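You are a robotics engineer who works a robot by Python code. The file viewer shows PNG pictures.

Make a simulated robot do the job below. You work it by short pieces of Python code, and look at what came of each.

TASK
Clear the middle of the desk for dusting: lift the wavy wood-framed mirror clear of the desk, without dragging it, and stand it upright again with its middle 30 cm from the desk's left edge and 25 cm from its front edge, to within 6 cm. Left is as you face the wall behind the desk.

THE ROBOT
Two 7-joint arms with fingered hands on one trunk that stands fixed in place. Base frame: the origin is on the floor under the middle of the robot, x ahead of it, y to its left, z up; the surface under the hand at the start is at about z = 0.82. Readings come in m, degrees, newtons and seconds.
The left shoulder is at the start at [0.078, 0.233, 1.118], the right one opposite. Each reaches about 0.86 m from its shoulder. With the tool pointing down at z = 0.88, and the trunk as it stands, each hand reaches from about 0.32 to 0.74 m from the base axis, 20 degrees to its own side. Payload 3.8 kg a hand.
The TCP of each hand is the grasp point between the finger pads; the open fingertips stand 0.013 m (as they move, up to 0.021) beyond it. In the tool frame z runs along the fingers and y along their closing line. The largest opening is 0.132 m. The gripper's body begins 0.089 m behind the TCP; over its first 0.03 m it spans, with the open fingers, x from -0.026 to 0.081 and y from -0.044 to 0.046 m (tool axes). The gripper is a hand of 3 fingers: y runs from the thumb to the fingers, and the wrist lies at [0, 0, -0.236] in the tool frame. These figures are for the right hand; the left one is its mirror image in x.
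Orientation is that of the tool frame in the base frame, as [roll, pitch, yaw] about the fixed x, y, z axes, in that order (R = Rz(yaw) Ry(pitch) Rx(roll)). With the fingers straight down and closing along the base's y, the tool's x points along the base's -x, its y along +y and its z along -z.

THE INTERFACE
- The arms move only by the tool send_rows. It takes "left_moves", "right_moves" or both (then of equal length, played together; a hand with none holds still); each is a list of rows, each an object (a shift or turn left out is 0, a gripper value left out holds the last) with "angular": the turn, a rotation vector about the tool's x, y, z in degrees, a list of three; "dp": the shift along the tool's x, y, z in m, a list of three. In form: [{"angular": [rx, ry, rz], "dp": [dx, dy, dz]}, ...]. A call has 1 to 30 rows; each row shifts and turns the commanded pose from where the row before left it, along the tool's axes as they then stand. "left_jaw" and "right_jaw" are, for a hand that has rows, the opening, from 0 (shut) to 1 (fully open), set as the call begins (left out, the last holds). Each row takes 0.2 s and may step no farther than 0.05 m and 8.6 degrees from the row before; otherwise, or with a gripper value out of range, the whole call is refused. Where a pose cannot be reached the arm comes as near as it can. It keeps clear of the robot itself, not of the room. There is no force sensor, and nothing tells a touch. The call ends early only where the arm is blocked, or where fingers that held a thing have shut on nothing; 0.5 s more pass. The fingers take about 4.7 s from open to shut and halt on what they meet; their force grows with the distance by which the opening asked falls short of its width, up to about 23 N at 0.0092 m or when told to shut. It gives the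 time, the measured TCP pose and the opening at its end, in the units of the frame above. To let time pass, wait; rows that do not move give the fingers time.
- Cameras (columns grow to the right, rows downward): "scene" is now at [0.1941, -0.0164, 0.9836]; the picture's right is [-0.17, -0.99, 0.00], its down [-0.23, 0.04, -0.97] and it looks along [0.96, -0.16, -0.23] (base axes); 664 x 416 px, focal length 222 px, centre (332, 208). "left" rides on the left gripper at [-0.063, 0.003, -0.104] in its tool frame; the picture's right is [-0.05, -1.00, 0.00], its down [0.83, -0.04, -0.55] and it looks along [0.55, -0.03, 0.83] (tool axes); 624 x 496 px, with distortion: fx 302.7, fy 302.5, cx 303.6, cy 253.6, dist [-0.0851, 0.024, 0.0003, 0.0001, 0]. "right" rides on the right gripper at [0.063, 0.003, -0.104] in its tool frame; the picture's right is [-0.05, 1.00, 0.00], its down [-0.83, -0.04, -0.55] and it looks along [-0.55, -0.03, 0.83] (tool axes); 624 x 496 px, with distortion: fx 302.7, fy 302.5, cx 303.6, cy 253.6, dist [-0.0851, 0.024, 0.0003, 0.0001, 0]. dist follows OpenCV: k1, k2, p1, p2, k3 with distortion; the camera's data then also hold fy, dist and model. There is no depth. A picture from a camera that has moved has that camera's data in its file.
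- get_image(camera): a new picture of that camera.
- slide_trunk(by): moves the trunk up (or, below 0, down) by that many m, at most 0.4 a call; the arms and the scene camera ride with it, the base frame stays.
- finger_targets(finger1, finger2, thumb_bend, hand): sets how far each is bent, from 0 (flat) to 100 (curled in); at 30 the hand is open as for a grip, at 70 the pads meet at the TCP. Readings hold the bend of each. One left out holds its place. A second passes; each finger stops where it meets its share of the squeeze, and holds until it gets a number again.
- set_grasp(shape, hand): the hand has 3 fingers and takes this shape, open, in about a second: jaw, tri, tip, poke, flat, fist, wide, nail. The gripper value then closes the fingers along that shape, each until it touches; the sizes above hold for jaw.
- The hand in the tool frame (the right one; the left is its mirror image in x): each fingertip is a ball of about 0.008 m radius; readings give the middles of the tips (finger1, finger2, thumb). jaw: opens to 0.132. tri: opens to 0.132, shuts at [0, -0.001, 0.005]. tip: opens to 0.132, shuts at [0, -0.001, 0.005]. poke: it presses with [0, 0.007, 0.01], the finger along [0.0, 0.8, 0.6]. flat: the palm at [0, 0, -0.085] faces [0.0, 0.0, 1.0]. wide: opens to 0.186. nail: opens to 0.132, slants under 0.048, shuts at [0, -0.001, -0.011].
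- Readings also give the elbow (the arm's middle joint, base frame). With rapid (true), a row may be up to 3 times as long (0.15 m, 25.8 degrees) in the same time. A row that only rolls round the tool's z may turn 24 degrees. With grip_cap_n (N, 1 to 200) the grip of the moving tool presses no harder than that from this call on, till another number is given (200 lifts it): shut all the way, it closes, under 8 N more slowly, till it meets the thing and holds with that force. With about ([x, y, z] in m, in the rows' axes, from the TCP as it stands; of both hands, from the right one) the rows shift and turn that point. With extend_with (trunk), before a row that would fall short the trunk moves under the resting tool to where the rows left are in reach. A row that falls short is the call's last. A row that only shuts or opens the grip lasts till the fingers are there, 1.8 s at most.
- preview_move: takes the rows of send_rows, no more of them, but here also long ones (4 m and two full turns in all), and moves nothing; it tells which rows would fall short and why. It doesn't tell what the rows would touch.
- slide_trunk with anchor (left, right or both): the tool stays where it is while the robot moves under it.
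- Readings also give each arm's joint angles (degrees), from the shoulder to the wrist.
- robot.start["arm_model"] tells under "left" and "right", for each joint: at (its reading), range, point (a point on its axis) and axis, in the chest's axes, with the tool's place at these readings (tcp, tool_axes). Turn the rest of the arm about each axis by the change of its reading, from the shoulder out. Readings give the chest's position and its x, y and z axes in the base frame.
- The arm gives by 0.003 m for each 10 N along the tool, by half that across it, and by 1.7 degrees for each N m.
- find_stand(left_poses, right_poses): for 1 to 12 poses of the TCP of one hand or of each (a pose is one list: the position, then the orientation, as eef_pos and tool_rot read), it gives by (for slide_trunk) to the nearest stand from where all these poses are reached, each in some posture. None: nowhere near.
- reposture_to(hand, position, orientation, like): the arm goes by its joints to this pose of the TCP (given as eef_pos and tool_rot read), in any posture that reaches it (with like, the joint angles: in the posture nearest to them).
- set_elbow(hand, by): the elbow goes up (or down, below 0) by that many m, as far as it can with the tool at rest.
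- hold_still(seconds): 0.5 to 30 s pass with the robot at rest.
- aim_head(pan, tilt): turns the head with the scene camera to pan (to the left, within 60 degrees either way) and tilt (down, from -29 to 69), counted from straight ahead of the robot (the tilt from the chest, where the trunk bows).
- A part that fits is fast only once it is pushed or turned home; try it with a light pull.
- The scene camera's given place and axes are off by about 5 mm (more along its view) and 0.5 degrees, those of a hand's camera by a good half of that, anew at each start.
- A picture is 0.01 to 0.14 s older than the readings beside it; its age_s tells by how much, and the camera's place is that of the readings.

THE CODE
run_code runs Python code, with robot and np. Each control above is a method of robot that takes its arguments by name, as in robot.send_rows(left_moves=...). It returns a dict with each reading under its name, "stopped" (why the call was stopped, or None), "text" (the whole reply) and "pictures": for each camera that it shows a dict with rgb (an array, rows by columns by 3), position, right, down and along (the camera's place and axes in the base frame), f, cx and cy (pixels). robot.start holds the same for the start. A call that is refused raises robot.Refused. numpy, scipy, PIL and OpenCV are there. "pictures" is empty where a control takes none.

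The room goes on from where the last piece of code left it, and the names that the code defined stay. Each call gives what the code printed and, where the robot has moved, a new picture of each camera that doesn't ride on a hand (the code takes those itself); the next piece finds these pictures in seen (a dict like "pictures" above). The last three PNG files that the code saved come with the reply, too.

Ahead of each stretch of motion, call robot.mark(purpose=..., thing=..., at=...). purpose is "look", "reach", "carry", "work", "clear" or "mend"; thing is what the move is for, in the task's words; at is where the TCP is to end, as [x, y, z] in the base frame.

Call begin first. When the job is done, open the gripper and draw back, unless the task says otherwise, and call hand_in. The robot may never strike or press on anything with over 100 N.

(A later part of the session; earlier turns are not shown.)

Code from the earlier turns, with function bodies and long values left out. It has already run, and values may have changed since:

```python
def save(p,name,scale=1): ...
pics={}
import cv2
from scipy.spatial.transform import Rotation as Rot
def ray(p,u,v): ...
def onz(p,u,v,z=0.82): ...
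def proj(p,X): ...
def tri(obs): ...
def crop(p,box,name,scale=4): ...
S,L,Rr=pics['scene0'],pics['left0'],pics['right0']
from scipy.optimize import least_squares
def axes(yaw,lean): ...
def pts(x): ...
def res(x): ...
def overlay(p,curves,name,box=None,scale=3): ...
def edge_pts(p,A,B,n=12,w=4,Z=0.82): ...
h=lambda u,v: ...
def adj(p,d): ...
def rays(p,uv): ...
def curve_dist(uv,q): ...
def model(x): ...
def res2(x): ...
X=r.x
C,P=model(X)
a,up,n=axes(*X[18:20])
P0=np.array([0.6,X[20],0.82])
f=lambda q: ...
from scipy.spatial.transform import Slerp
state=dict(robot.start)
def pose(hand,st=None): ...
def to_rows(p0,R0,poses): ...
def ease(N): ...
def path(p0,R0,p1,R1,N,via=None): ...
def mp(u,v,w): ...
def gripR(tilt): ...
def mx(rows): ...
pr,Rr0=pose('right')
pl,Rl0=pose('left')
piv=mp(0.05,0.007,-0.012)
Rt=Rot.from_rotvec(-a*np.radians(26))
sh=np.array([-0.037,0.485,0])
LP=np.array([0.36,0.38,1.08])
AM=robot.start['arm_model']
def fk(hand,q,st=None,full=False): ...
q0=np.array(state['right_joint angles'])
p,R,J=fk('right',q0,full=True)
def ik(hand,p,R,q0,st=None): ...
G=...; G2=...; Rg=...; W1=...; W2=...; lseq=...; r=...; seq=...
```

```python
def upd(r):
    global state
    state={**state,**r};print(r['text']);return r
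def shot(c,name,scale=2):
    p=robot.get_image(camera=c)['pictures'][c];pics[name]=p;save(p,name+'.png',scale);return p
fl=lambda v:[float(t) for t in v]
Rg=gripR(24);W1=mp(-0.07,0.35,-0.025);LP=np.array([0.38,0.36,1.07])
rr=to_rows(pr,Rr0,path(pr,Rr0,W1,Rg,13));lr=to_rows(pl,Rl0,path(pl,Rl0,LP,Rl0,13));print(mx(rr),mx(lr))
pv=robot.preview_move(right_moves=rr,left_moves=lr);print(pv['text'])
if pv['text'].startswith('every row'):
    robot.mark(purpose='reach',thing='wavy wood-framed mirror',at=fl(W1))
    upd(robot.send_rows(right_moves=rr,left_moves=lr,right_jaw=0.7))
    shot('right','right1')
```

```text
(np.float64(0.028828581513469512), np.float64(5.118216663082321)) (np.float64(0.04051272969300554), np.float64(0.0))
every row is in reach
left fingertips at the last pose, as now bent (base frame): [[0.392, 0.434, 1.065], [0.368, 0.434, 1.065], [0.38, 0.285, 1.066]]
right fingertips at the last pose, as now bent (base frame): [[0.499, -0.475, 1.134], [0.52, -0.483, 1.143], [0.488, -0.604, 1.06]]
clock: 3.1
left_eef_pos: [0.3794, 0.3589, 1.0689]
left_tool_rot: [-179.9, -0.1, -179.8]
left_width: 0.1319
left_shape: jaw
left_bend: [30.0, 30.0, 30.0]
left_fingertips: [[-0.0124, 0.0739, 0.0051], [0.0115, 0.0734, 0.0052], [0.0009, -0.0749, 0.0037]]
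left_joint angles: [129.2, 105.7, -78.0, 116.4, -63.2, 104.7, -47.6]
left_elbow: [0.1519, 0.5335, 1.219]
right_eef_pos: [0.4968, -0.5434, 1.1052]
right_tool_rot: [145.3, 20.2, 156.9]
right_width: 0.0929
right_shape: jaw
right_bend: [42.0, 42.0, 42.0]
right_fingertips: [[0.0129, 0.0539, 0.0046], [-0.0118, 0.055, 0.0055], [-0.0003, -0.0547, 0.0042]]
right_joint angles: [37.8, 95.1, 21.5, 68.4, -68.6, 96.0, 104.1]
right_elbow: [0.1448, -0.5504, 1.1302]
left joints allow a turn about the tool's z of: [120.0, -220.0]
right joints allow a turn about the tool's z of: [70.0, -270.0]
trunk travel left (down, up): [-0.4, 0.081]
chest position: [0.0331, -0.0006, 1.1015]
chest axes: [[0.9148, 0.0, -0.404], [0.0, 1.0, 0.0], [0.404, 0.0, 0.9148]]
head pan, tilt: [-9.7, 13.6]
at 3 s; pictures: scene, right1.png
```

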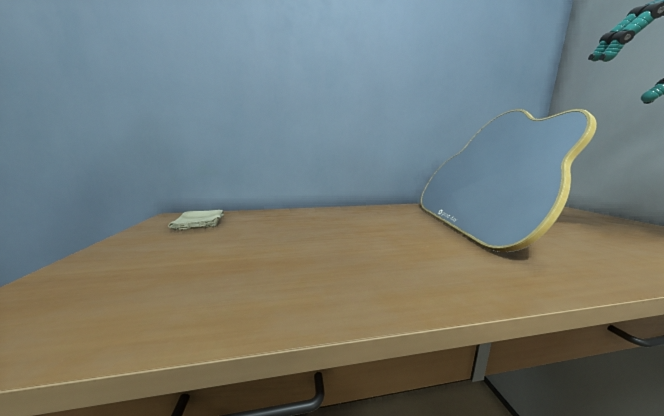

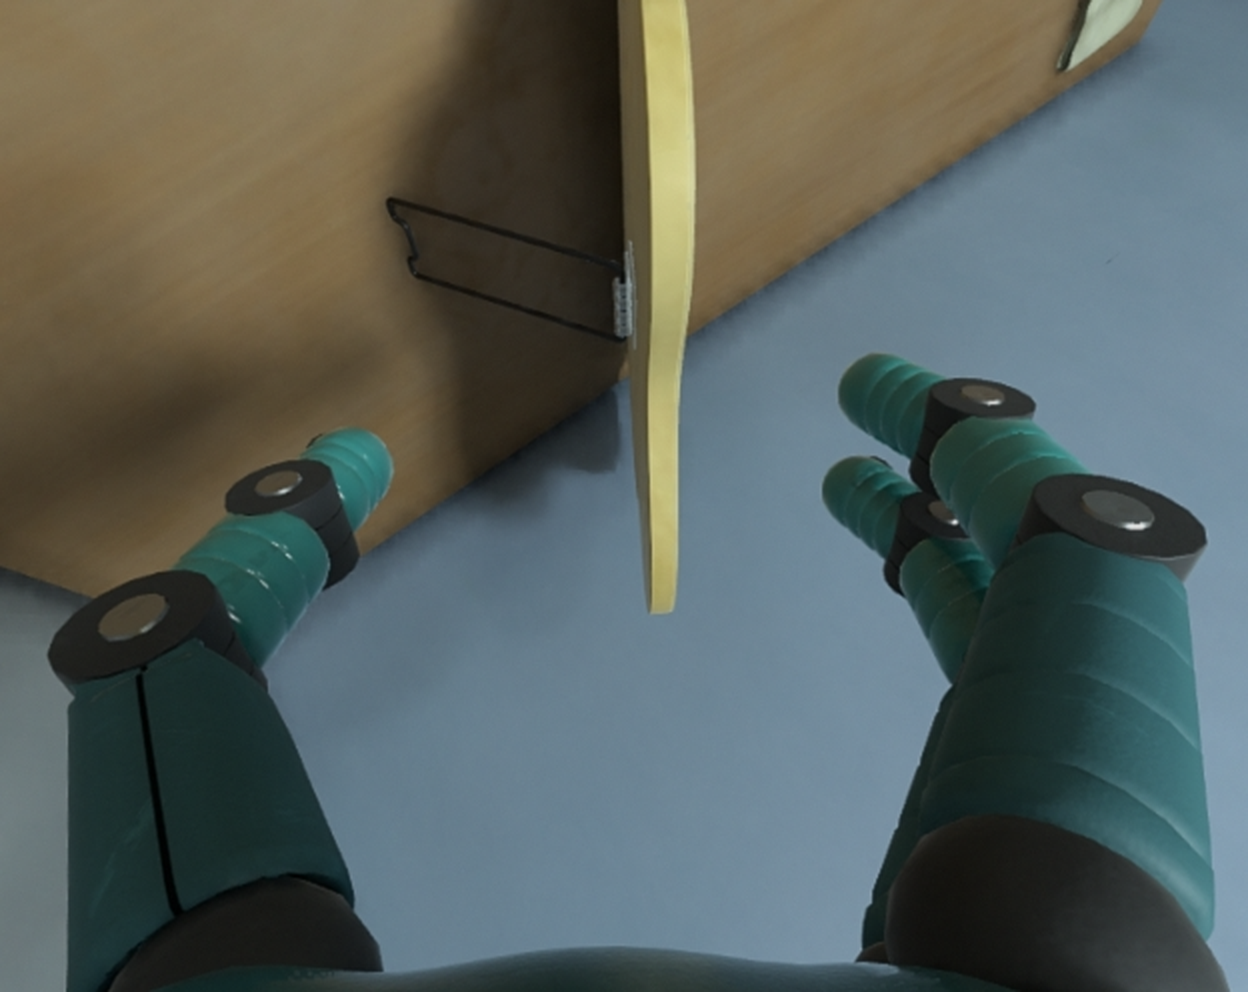

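```python
# right camera mount error, expressed in camera axes
def camR(p): return np.stack([p['right'],p['down'],p['along']],1)
eR=camR(Rr).T@X[15:18]
def adjR(p): return adj(p,np.r_[X[12:15],camR(p)@eR])
def adjS(p): return adj(p,X[0:6])
R1=adjR(pics['right1'])
def loc(Q): return np.array([(Q-P0)@a,(Q-P0)@up,(Q-P0)@n])
feet=[onz(R1,*h(u,v),0.822) for u,v in [(391,202),(414,273)]]
print(feet,[loc(f) for f in feet])
print('cam',loc(R1['position']))
for px in [(620,266),(622,338)]:
    o,d=ray(R1,*h(*px))
    print([loc(o+d*t) for t in (0.33,0.36,0.39)])
overlay(R1,[(P,'red'),(P-0.013*n,'blue')],'b.png',(240,0,400,330),3)
```

```text
[array([ 0.5898, -0.5231,  0.822 ]), array([ 0.6369, -0.5324,  0.822 ])] [array([ 0.0189,  0.0934, -0.145 ]), array([ 0.0668,  0.0942, -0.1462])]
cam [-0.1678  0.4211 -0.0203]
[array([ 0.027 ,  0.1548, -0.0167]), array([ 0.0447,  0.1306, -0.0164]), array([ 0.0624,  0.1064, -0.016 ])]
[array([ 0.055 ,  0.1777, -0.0173]), array([ 0.0752,  0.1556, -0.017 ]), array([ 0.0955,  0.1334, -0.0167])]
at 3 s; pictures: b.png
```

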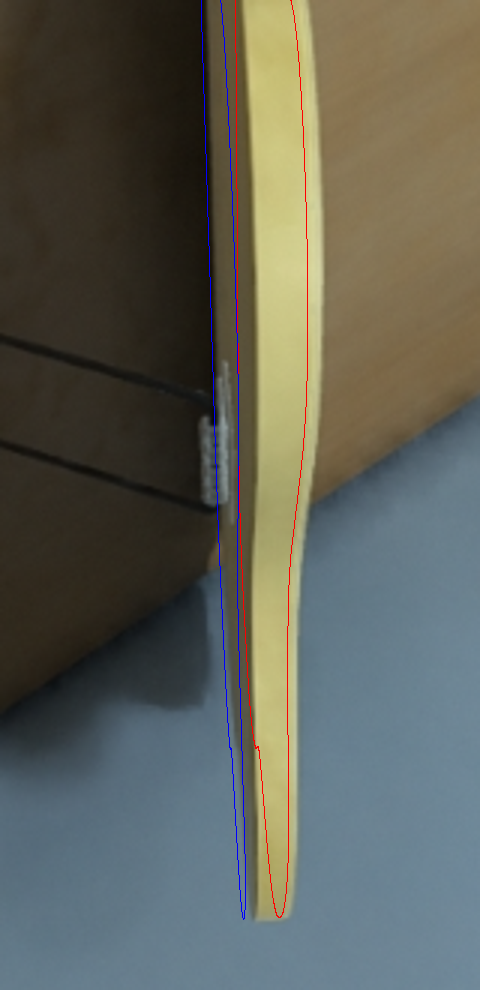

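```python
cc=np.array([(308,5),(320,100),(324,250),(321,400),(310,520),(300,620),(298,750),(297,870)])/3+[240,0]-0.5
ctop=np.array([285,920])/3+[240,0]-.5
def res3(x):
    C,P_=model(x);p1=pics['right1']
    c1=adj(p1,np.r_[x[12:15],camR(p1)@camR(Rr).T@x[15:18]])
    q=proj(c1,P_)
    return np.r_[res2(x),curve_dist(q,cc)/1.5,(q[:,1].max()-ctop[1])/1.0]
r=least_squares(res3,X,x_scale=0.01);X=r.x
print(X[:6],X[12:18],np.degrees(X[18:20]),X[20],X[21:],r.cost,r.fun[-9:])
C,P=model(X);a,up,n=axes(*X[18:20]);P0=np.array([0.6,X[20],0.82]);eR=camR(Rr).T@X[15:18];R1=adjR(pics['right1'])
uv=np.stack([(P-P0)@a,(P-P0)@up],1);print(P.min(0),P.max(0),uv.min(0),uv.max(0))
M=cv2.moments(uv.astype(np.float32));cu,cv_=M['m10']/M['m00'],M['m01']/M['m00'];print('centroid',cu,cv_,P0+cu*a+cv_*up)
feet=[onz(R1,*h(u,v),0.822) for u,v in [(391,202),(414,273)]];print([loc(f) for f in feet])
print('top edge',[(round(u,2),round(uv[np.abs(uv[:,0]-u)<.002,1].max(),3)) for u in np.arange(-.1,.13,.02)])
# room corner
A=[];b=[]
for p,px in [(C['S'],(400+755/5,90+60/5)),(C['R'],h(60,930))]:
    o,d=ray(p,*px);N=np.array([-d[1],d[0]]);A.append(N);b.append(N@o[:2])
print('corner',np.linalg.solve(A,b))
print('cloth',[onz(R1,*h(*q)) for q in [(1062,70),(1082,3)]])
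overlay(R1,[(P,'red'),(P-0.013*n,'blue')],'b.png',(240,0,400,330),3)
crop(Rr,(0,400,100,496),'a.png',6)
```

```text
[-0.0001  0.0003  0.     -0.0015  0.0059 -0.0031] [-0.0011  0.0024 -0.0006 -0.0028 -0.0073  0.0023] [-9.6575 31.8927] -0.3499152361780462 [ 0.3502  0.8554  0.3444 -0.8534  0.8219  0.0016] 18.068218174405704 [ 0.037  -0.4014 -0.0398  0.167  -0.4755 -0.2316  0.0504  0.0415 -0.2638]
[ 0.4409 -0.5293  0.8274] [ 0.8389 -0.3383  1.0809] [-0.1541  0.0087] [0.2526 0.3073]
centroid 0.049170722046122065 0.13923057204331407 [ 0.6361 -0.4307  0.9382]
[array([ 0.0191,  0.0939, -0.147 ]), array([ 0.0671,  0.0946, -0.1482])]
top edge [(np.float64(-0.1), np.float64(0.246)), (np.float64(-0.08), np.float64(0.266)), (np.float64(-0.06), np.float64(0.275)), (np.float64(-0.04), np.float64(0.274)), (np.float64(-0.02), np.float64(0.269)), (np.float64(0.0), np.float64(0.265)), (np.float64(0.02), np.float64(0.271)), (np.float64(0.04), np.float64(0.283)), (np.float64(0.06), np.float64(0.296)), (np.float64(0.08), np.float64(0.305)), (np.float64(0.1), np.float64(0.307)), (np.float64(0.12), np.float64(0.305))]
corner [ 0.8256 -0.8273]
cloth [array([0.8208, 0.1882, 0.82  ]), array([0.7508, 0.168 , 0.82  ])]
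at 3 s; pictures: b.png, a.png
```

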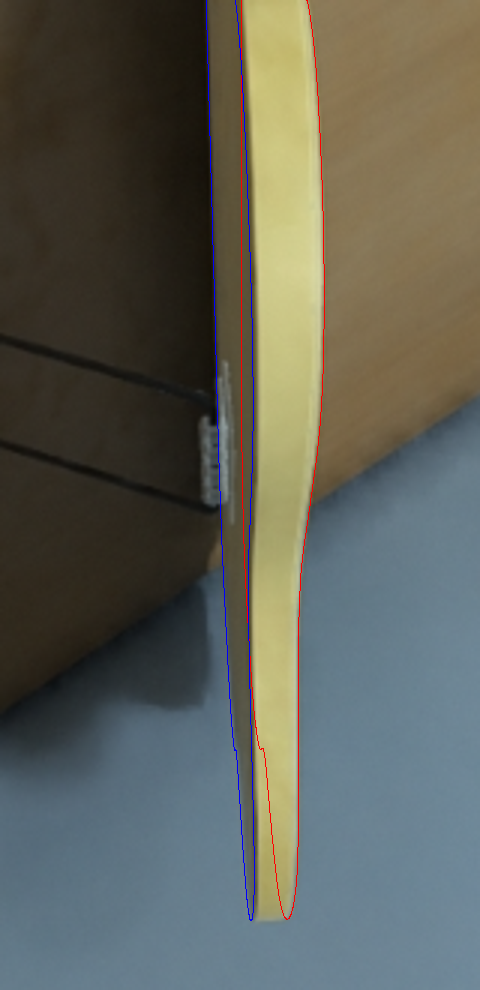

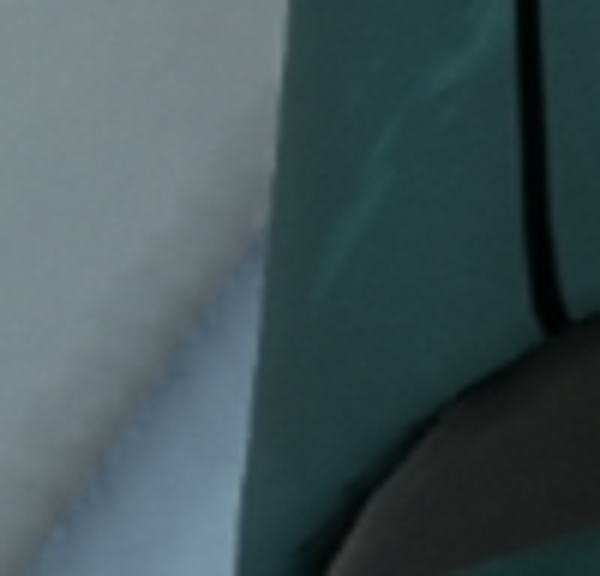

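```python
for q in [(297,0),(340,188),(277,0),(324,190)]:
    print([onz(C['R'],*h(*q),z) for z in (0,0.08)])
for q in [(925,620),(840,790)]:
    print('L',[onz(C['L'],*h(*q),z) for z in (0,0.08)])
for p,px in [(C['S'],(400+755/5,90+60/5)),(C['S'],h(1145,2)),(C['R'],(130/6,400+420/6))]:
    o,d=ray(p,*px);print([o+d*(y-o[1])/d[1] for y in (-.86,-.9,-.95)])
crop(Rr,(100,0,220,130),'a.png',6)
```

```text
[array([ 0.1039, -0.8583,  0.    ]), array([ 0.1164, -0.8257,  0.08  ])]
[array([ 0.3932, -0.8632,  0.    ]), array([ 0.3873, -0.8303,  0.08  ])]
[array([ 0.1012, -0.892 ,  0.    ]), array([ 0.114 , -0.8573,  0.08  ])]
[array([ 0.3942, -0.8952,  0.    ]), array([ 0.3882, -0.8602,  0.08  ])]
L [array([-0.5964, -0.8862,  0.    ]), array([-0.5205, -0.8224,  0.08  ])]
L [array([-1.4193, -0.8833,  0.    ]), array([-1.2863, -0.8197,  0.08  ])]
[array([ 0.8511, -0.86  ,  1.1475]), array([ 0.8823, -0.9   ,  1.1552]), array([ 0.9212, -0.95  ,  1.165 ])]
[array([ 0.854 , -0.86  ,  1.4272]), array([ 0.8853, -0.9   ,  1.4483]), array([ 0.9244, -0.95  ,  1.4746])]
[array([ 0.8523, -0.86  ,  1.0647]), array([ 0.8954, -0.9   ,  1.0501]), array([ 0.9491, -0.95  ,  1.0318])]
at 3 s; pictures: a.png
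```

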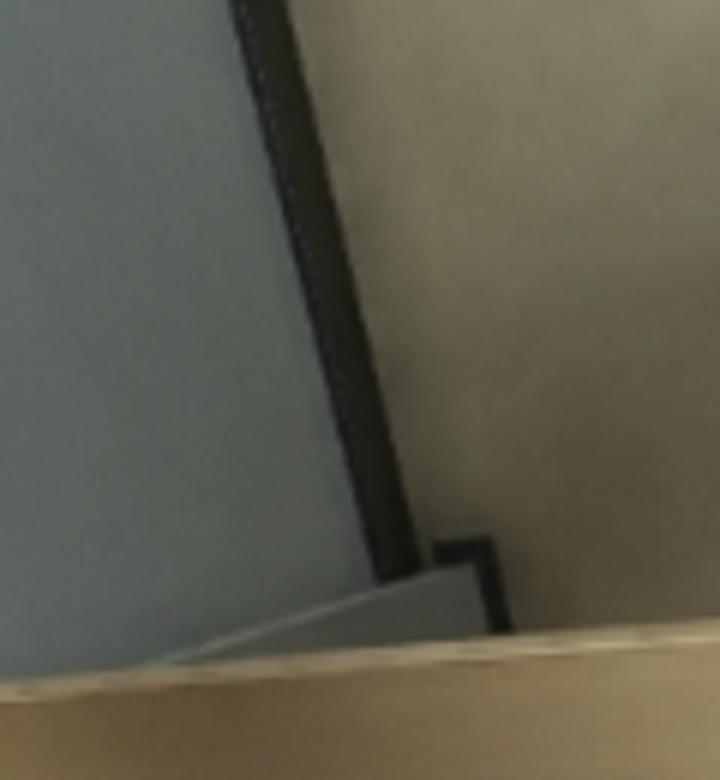

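```python
Rg=gripR(24);G=mp(0.044,0.237,-0.0065)
pr,Rr0=pose('right')
rr=to_rows(pr,Rr0,path(pr,Rr0,G,Rg,12,via=mp(0.005,0.325,-0.0065)));print(G,mx(rr))
pv=robot.preview_move(right_moves=rr);print(pv['text'])
if pv['text'].startswith('every row'):
    robot.mark(purpose='reach',thing='wavy wood-framed mirror',at=fl(G))
    upd(robot.send_rows(right_moves=rr,right_jaw=0.33))
    shot('right','right2')
    overlay(adjR(pics['right2']),[(P[uv[:,0]>-0.04],'red'),((P-0.013*n)[uv[:,0]>-0.04],'blue')],'b.png',None,2)
```

```text
[ 0.6214 -0.4862  1.0178] (np.float64(0.021351897896840305), np.float64(0.05376760457757132))
every row is in reach
right fingertips at the last pose, as now bent (base frame): [[0.621, -0.434, 1.036], [0.642, -0.442, 1.044], [0.615, -0.53, 0.983]]
clock: 5.8
left_eef_pos: [0.3798, 0.3586, 1.0686]
left_tool_rot: [180.0, -0.1, -179.8]
left_width: 0.1319
left_shape: jaw
left_bend: [30.0, 30.0, 30.0]
left_fingertips: [[-0.0124, 0.0739, 0.0051], [0.0115, 0.0734, 0.0052], [0.0009, -0.0749, 0.0037]]
left_joint angles: [129.2, 105.6, -78.0, 116.4, -63.3, 104.6, -47.6]
left_elbow: [0.1519, 0.5335, 1.219]
right_eef_pos: [0.6211, -0.4867, 1.0154]
right_tool_rot: [145.7, 20.2, 157.2]
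right_width: 0.0427
right_shape: jaw
right_bend: [57.0, 57.0, 57.0]
right_fingertips: [[0.0118, 0.0298, 0.0049], [-0.0128, 0.03, 0.0052], [0.0004, -0.0318, 0.0041]]
right_joint angles: [69.2, 80.1, -12.5, 61.9, -81.2, 85.9, 104.1]
right_elbow: [0.2393, -0.5199, 1.0899]
right joints allow a turn about the tool's z of: [70.0, -270.0]
trunk travel left (down, up): [-0.4, 0.081]
chest position: [0.0334, -0.0006, 1.1015]
chest axes: [[0.9147, 0.0, -0.4042], [0.0, 1.0, 0.0], [0.4042, 0.0, 0.9147]]
head pan, tilt: [-9.7, 13.6]
at 6 s; pictures: scene, right2.png, b.png
```

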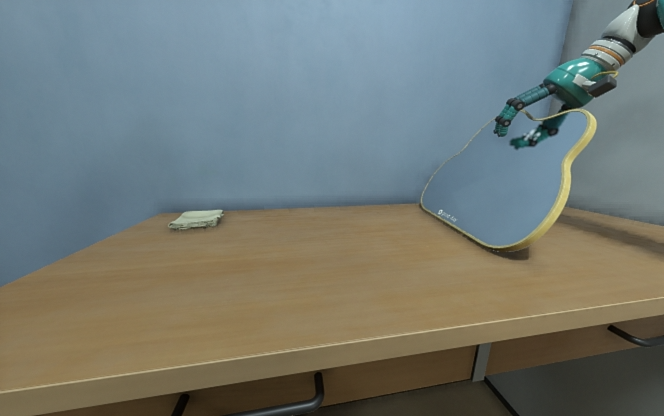

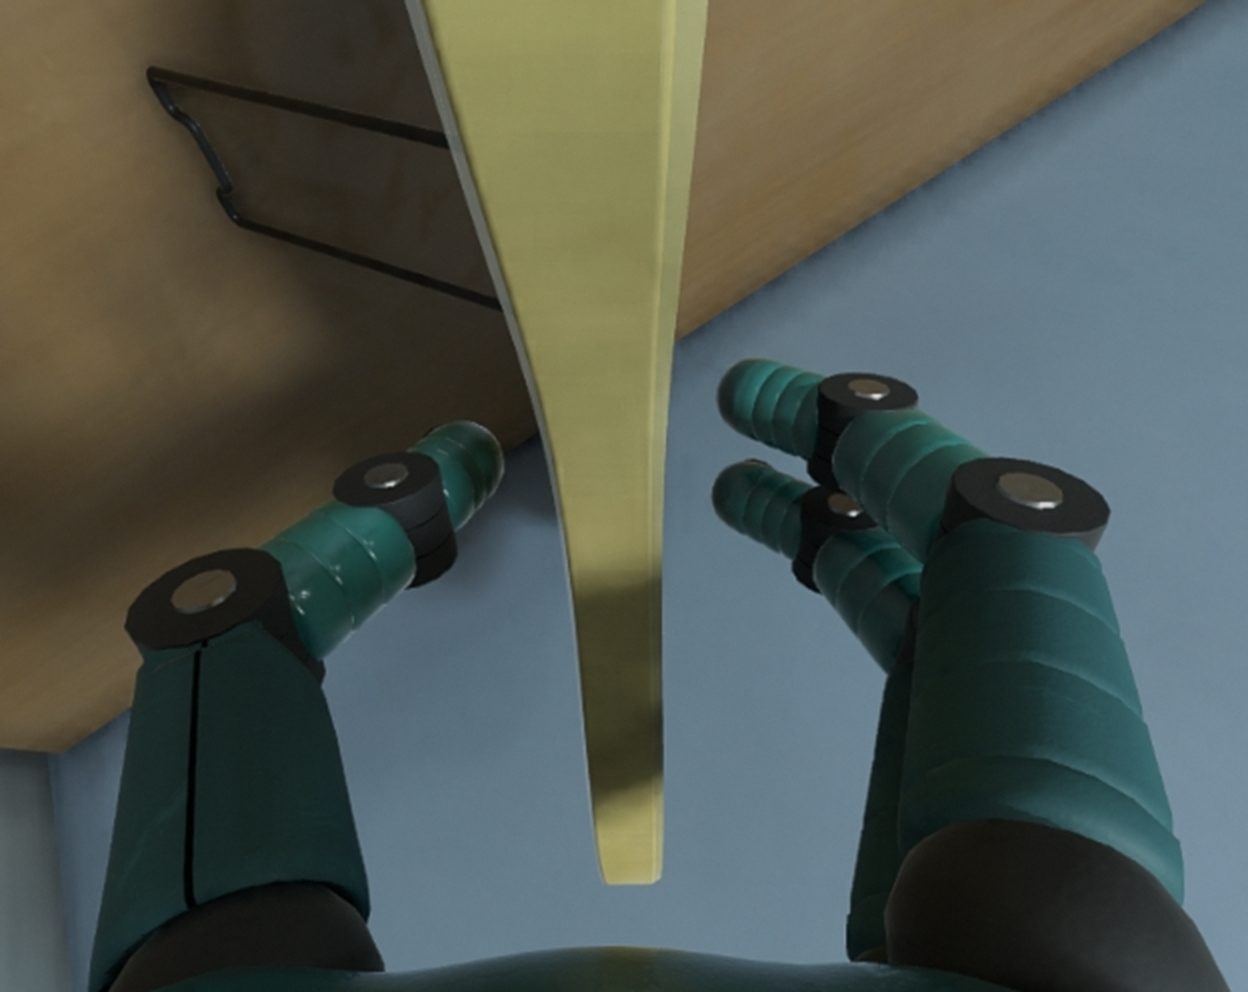

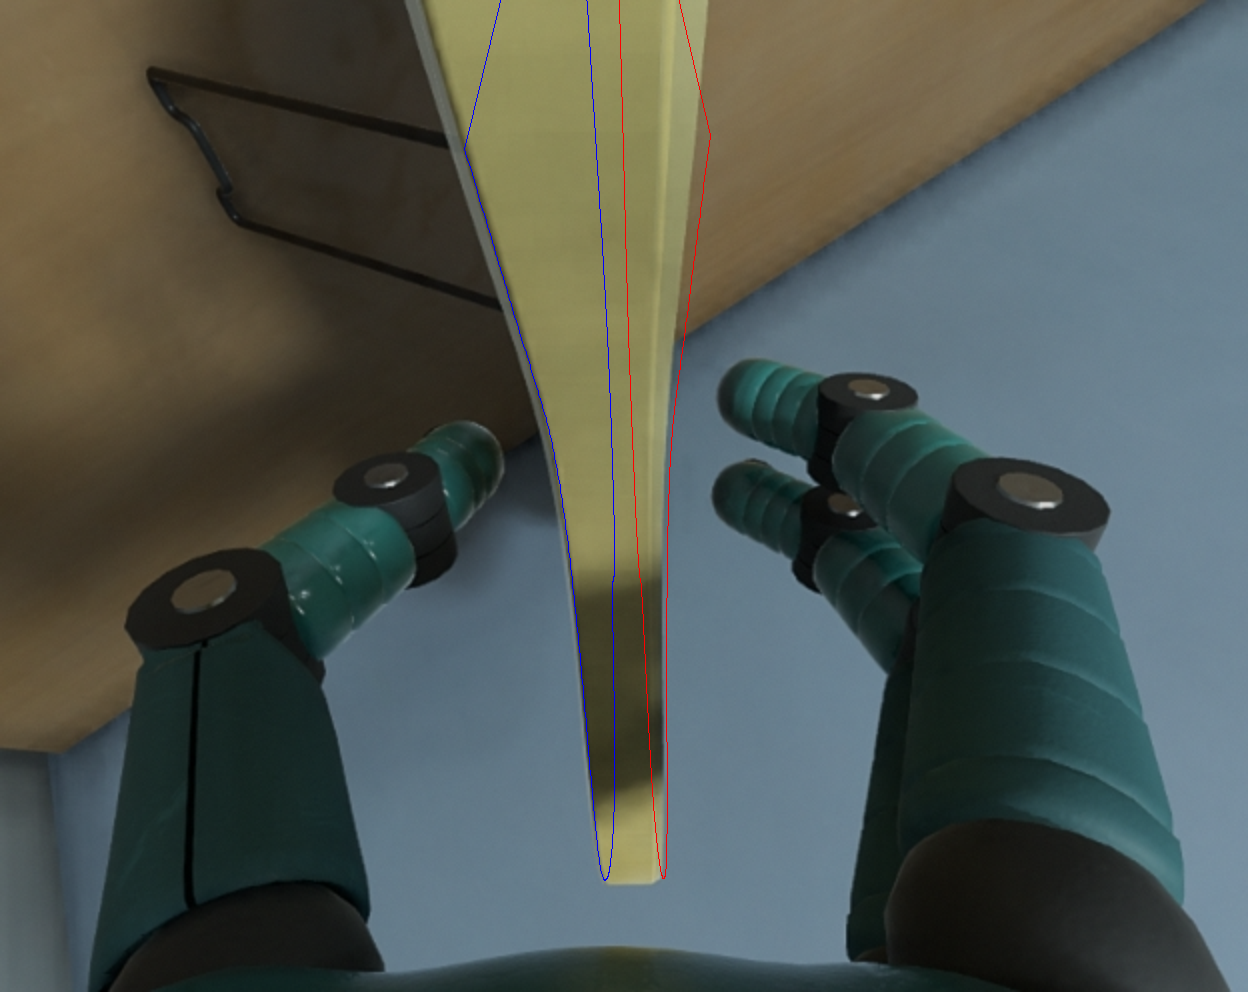

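```python
robot.mark(purpose='reach',thing='wavy wood-framed mirror',at=fl(G))
upd(robot.send_rows(right_moves=[{'dp':[0,0,0]}],right_jaw=0.0))
shot('right','right3');shot('scene','scene3');crop(pics['scene3'],(400,40,664,280),'a.png',4)
```

```text
clock: 8.0
left_eef_pos: [0.3799, 0.3586, 1.0685]
left_tool_rot: [180.0, -0.1, -179.8]
left_width: 0.1319
left_shape: jaw
left_bend: [30.0, 30.0, 30.0]
left_fingertips: [[-0.0124, 0.0739, 0.0051], [0.0115, 0.0734, 0.0052], [0.0009, -0.0749, 0.0037]]
left_joint angles: [129.2, 105.6, -78.0, 116.4, -63.3, 104.6, -47.6]
left_elbow: [0.1519, 0.5335, 1.219]
right_eef_pos: [0.622, -0.4851, 1.016]
right_tool_rot: [145.7, 20.2, 157.2]
right_width: 0.0087
right_shape: jaw
right_bend: [68.0, 68.0, 68.0]
right_fingertips: [[0.0118, 0.0119, 0.0042], [-0.0121, 0.012, 0.0045], [0.0003, -0.0112, 0.0038]]
right_joint angles: [69.2, 80.0, -12.5, 61.9, -81.2, 85.8, 104.1]
right_elbow: [0.2396, -0.5196, 1.086]
right joints allow a turn about the tool's z of: [70.0, -270.0]
trunk travel left (down, up): [-0.4, 0.081]
chest position: [0.0334, -0.0005, 1.1015]
chest axes: [[0.9146, 0.0, -0.4042], [0.0, 1.0, -0.0001], [0.4042, 0.0001, 0.9146]]
head pan, tilt: [-9.7, 13.6]
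at 8 s; pictures: scene, right3.png, scene3.png, a.png
```

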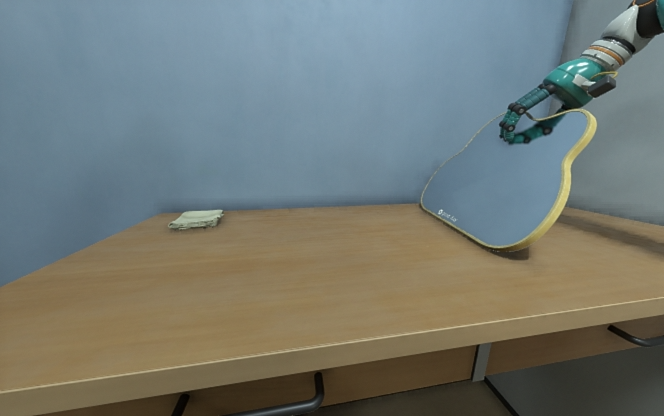

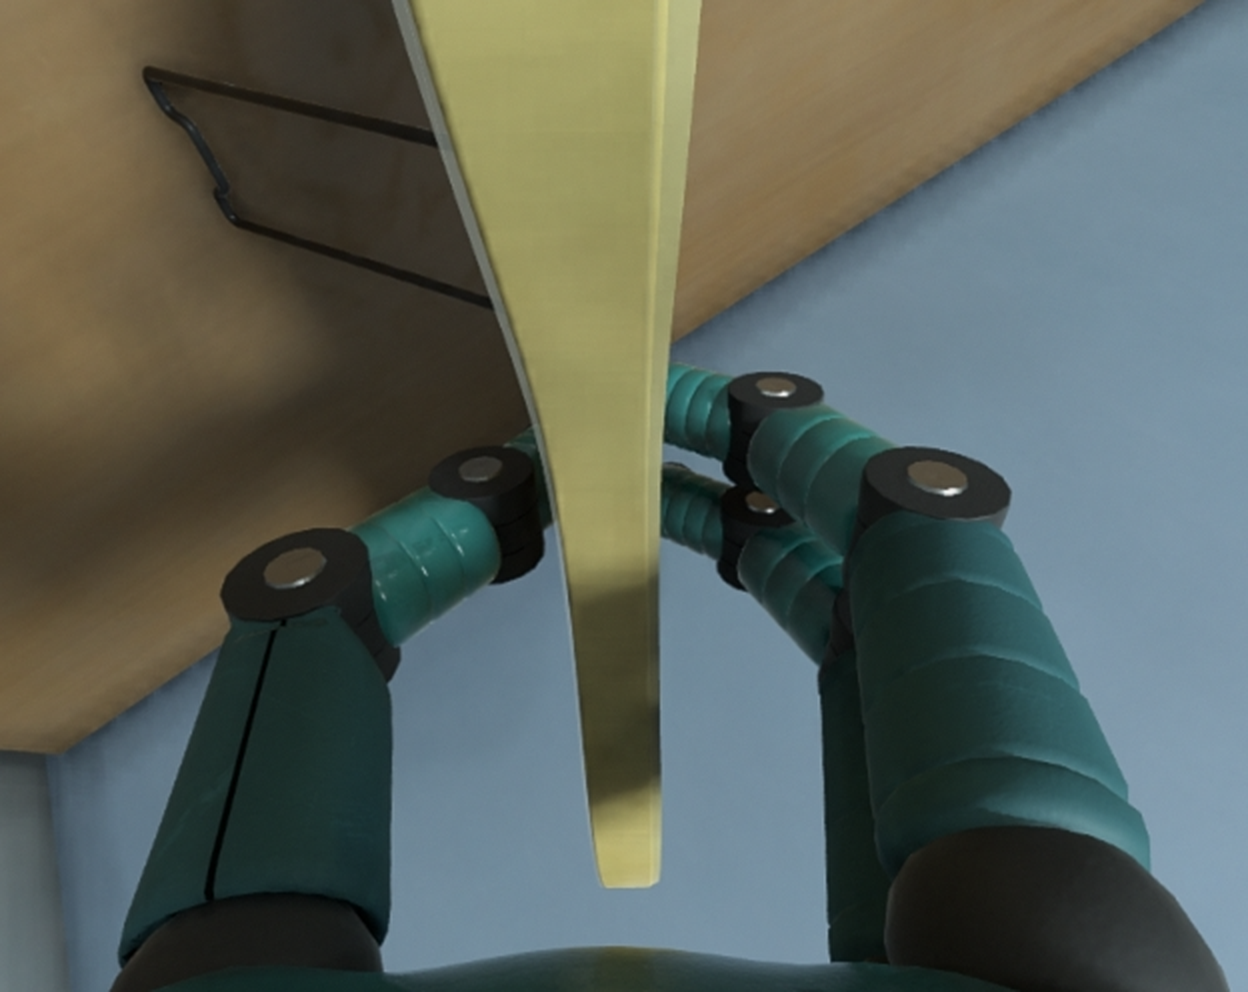

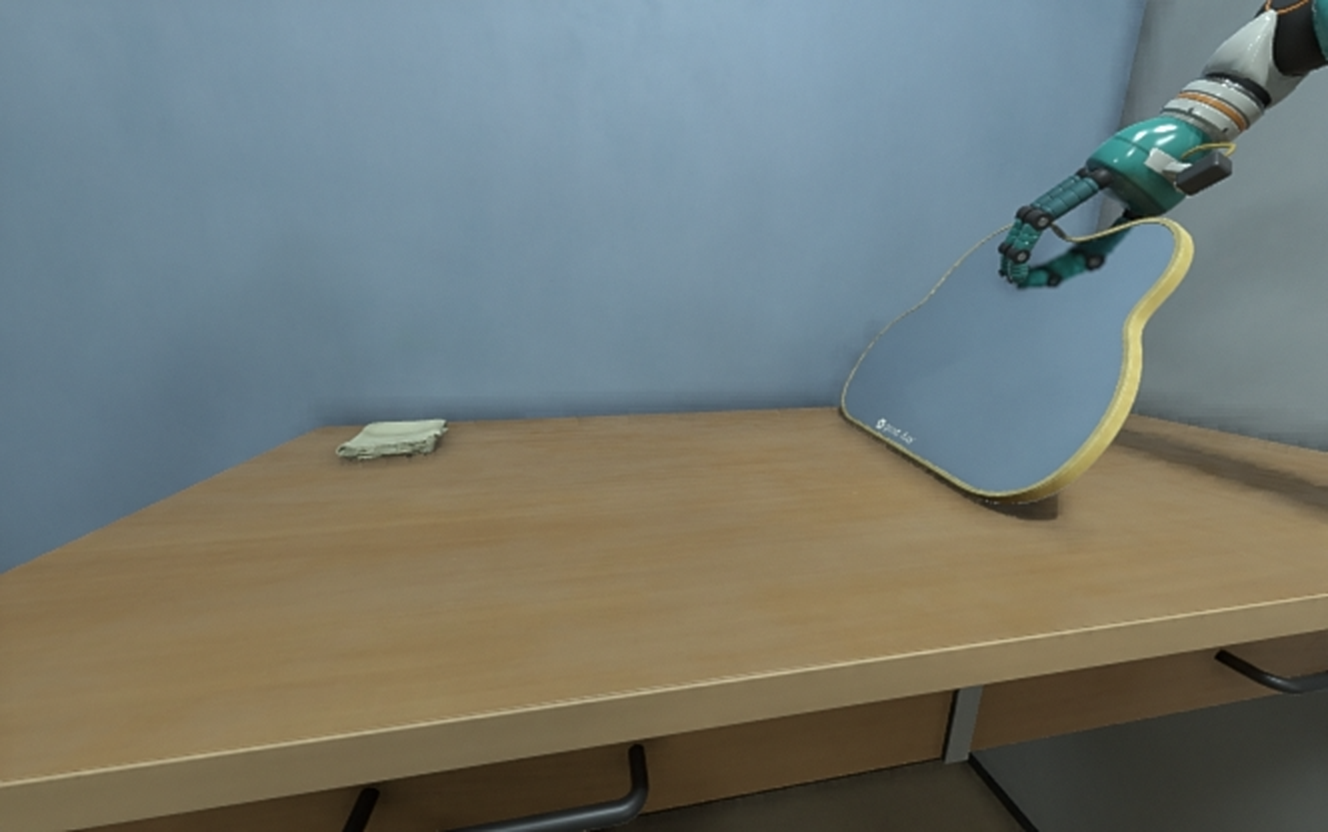

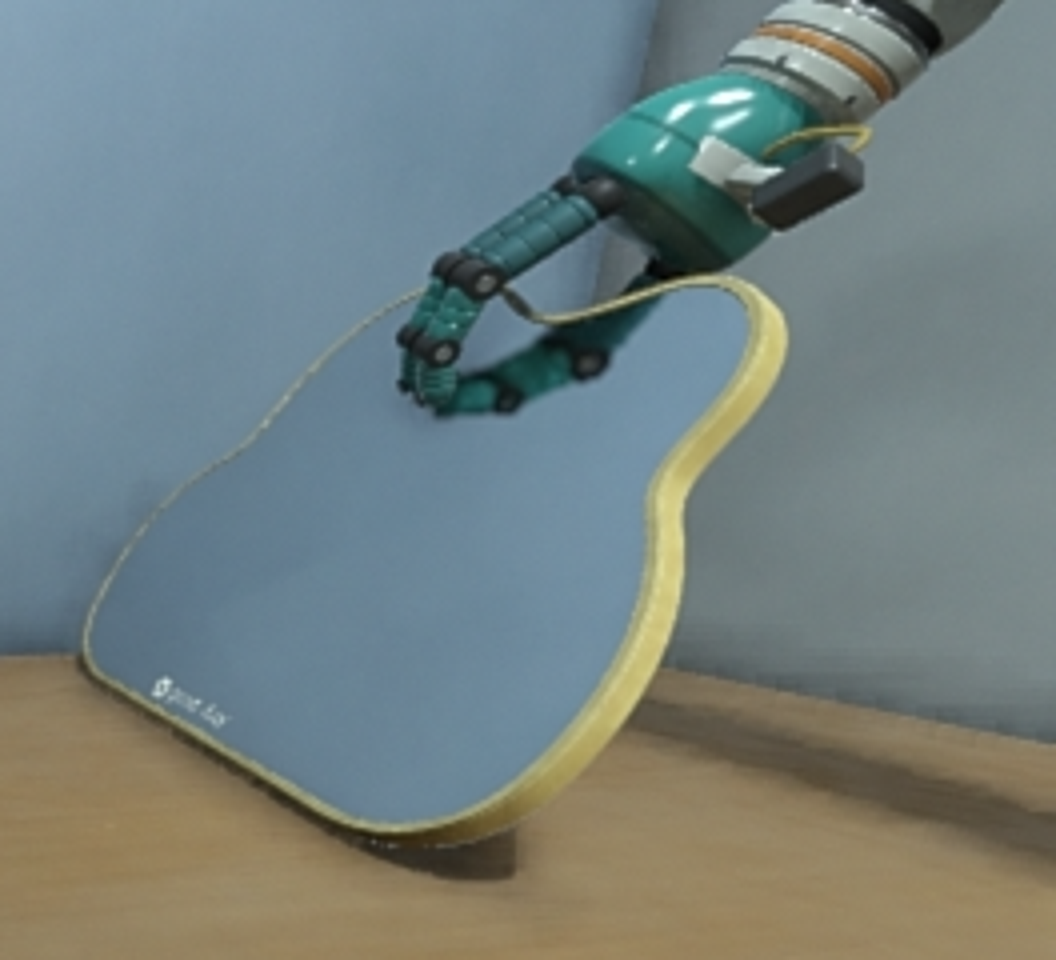

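```python
Gm,Rgm=pose('right')
def short(r):
    global state
    state={**state,**r}
    print({k:r[k] for k in ('stopped','clock','right_eef_pos','right_tool_rot','right_width','right_fingertips','right_joint angles','right_elbow','chest position')})
T1=Gm+0.034*n+np.array([0,0,0.002])
rr=to_rows(Gm,Rgm,path(Gm,Rgm,T1,Rgm,6));print(T1,mx(rr))
robot.mark(purpose='carry',thing='wavy wood-framed mirror',at=fl(T1))
short(robot.send_rows(right_moves=rr))
def carried(Q):
    p,R=pose('right');return (R*Rgm.inv()).apply(Q-Gm)+p
shot('scene','scene4');shot('right','right4')
overlay(adjS(pics['scene4']),[(P,'blue'),(carried(P),'red')],'a.png',(380,40,644,280),4)
```

```text
[ 0.6268 -0.4566  1.036 ] (np.float64(0.008774440584014236), np.float64(0.0))
{'stopped': None, 'clock': 9.5, 'right_eef_pos': [0.625, -0.4578, 1.0377], 'right_tool_rot': [146.1, 20.3, 157.2], 'right_width': 0.0086, 'right_fingertips': [[0.0115, 0.0112, 0.0051], [-0.0116, 0.0131, 0.0044], [0.0003, -0.0112, 0.0038]], 'right_joint angles': [72.0, 80.0, -13.7, 66.6, -82.1, 86.2, 110.1], 'right_elbow': [0.2451, -0.5161, 1.0944], 'chest position': [0.0332, -0.001, 1.1015]}
at 10 s; pictures: scene, scene4.png, right4.png, a.png
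```

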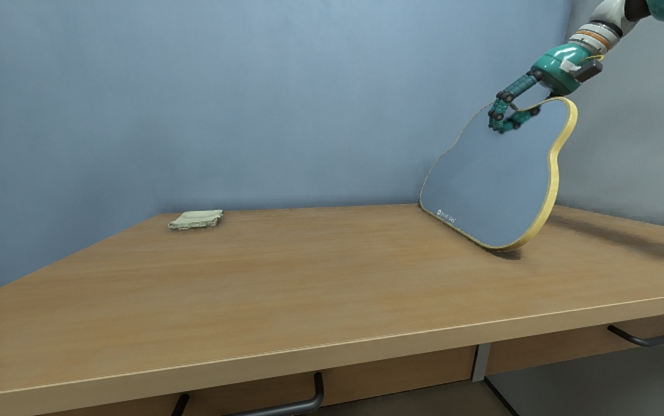

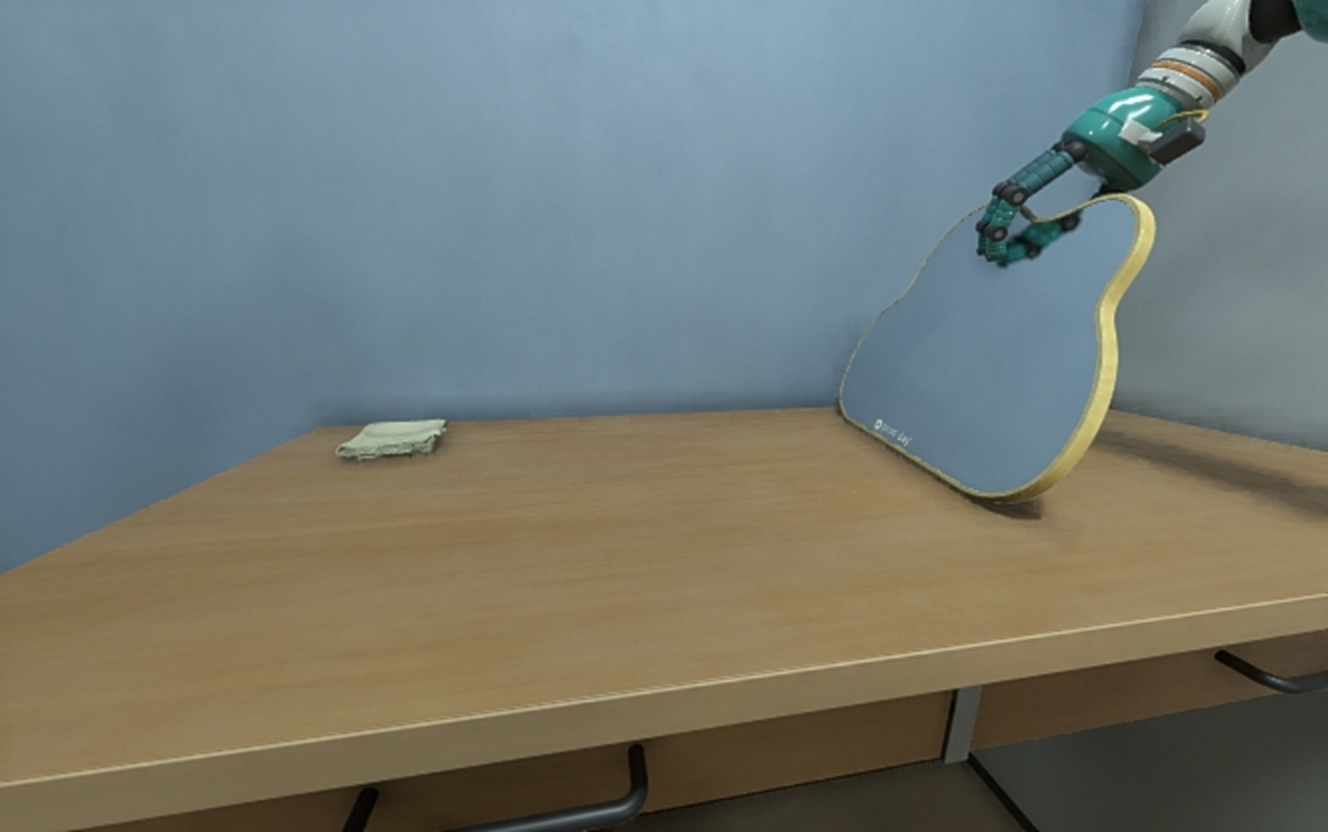

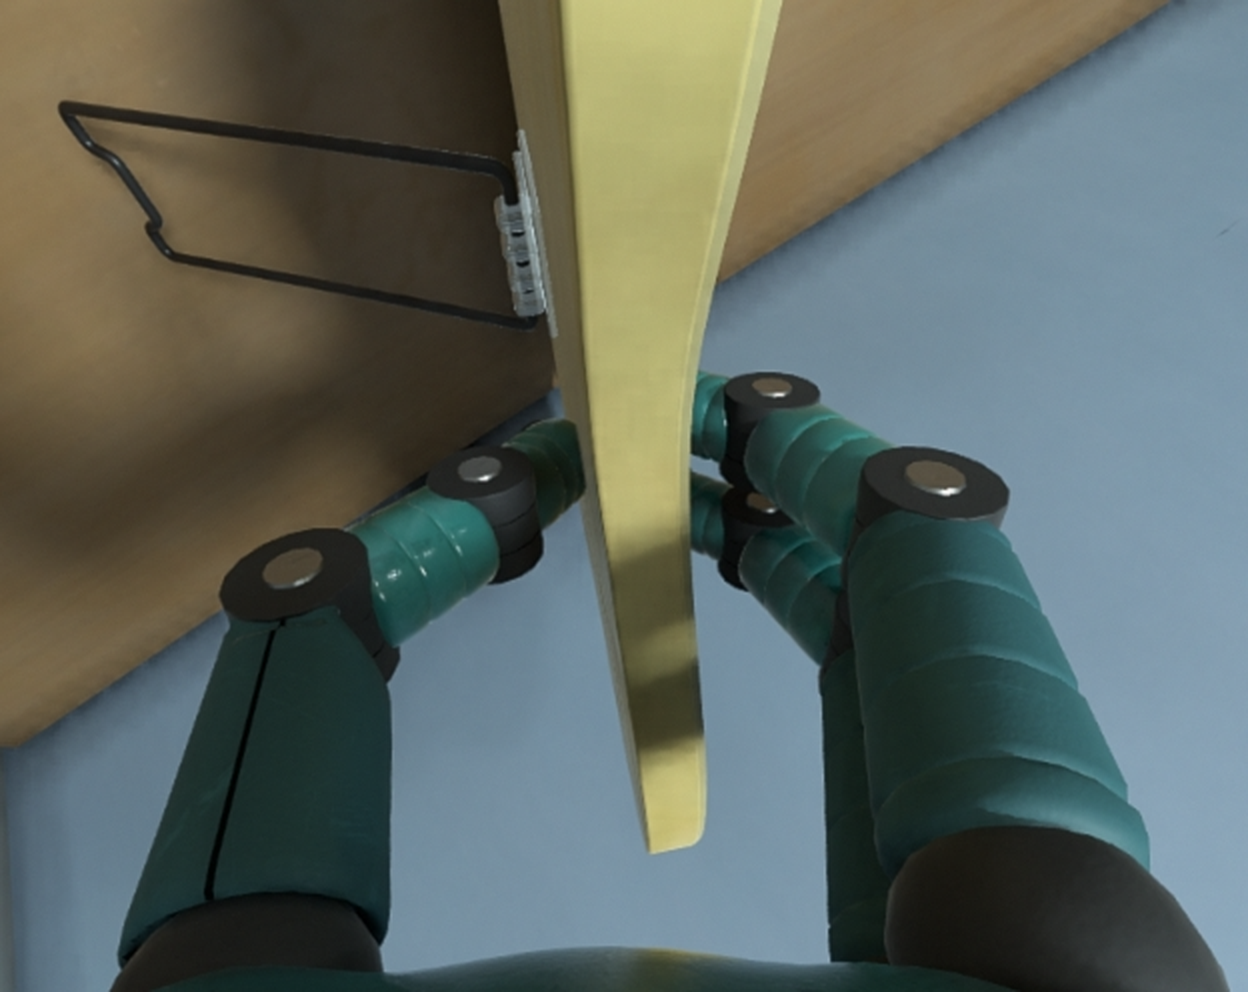

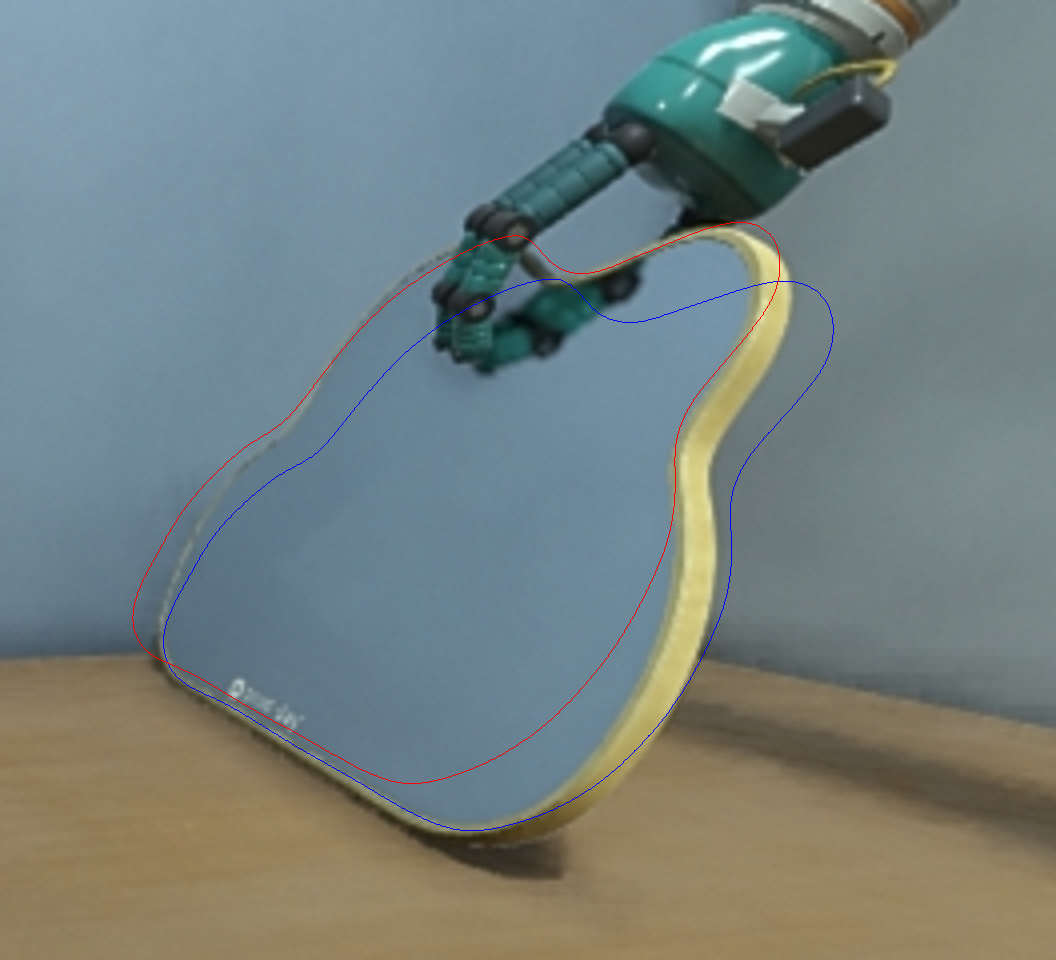

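```python
piv=mp(0.044,0.0095,-0.013)
p4,R4=pose('right')
print('radius before/after',np.linalg.norm(np.cross(Gm-piv,a)),np.linalg.norm(np.cross(p4-piv,a)))
ang=lambda p:np.degrees(np.arctan2((p-piv)@n,(p-piv)@up))
th=ang(p4)-ang(Gm);print(th)
def tilted(Q,th): return Rot.from_rotvec(-a*np.radians(th)).apply(Q-piv)+piv
R3=adjR(pics['right3'])
f2=[tri([(R1,*h(*q1)),(R3,*h(*q3))]) for q1,q3 in [((391,202),(149,73)),((414,273),(233,217))]];print(f2)
feet=np.array([onz(R3,*h(*q),0.823) for q in [(149,73),(233,217)]]);print(feet)
m=uv[:,0]>-0.04
overlay(adjS(pics['scene4']),[(tilted(P,th),'red')],'a.png',(380,40,644,280),4)
overlay(adjR(pics['right4']),[(tilted(P[m],th),'red'),(tilted(P[m]-.013*n,th),'blue'),(tilted(feet,th),'green')],'b.png',None,2)
```

```text
radius before/after 0.22546649380728115 0.23299658653394295
8.543381630061592
[(array([ 0.5834, -0.5256,  0.8321]), [0.0007, 0.0007]), (array([ 0.6323, -0.5344,  0.8274]), [0.0007, 0.0007])]
[[ 0.5854 -0.5257  0.823 ]
 [ 0.6337 -0.5343  0.823 ]]
at 10 s; pictures: a.png, b.png
```

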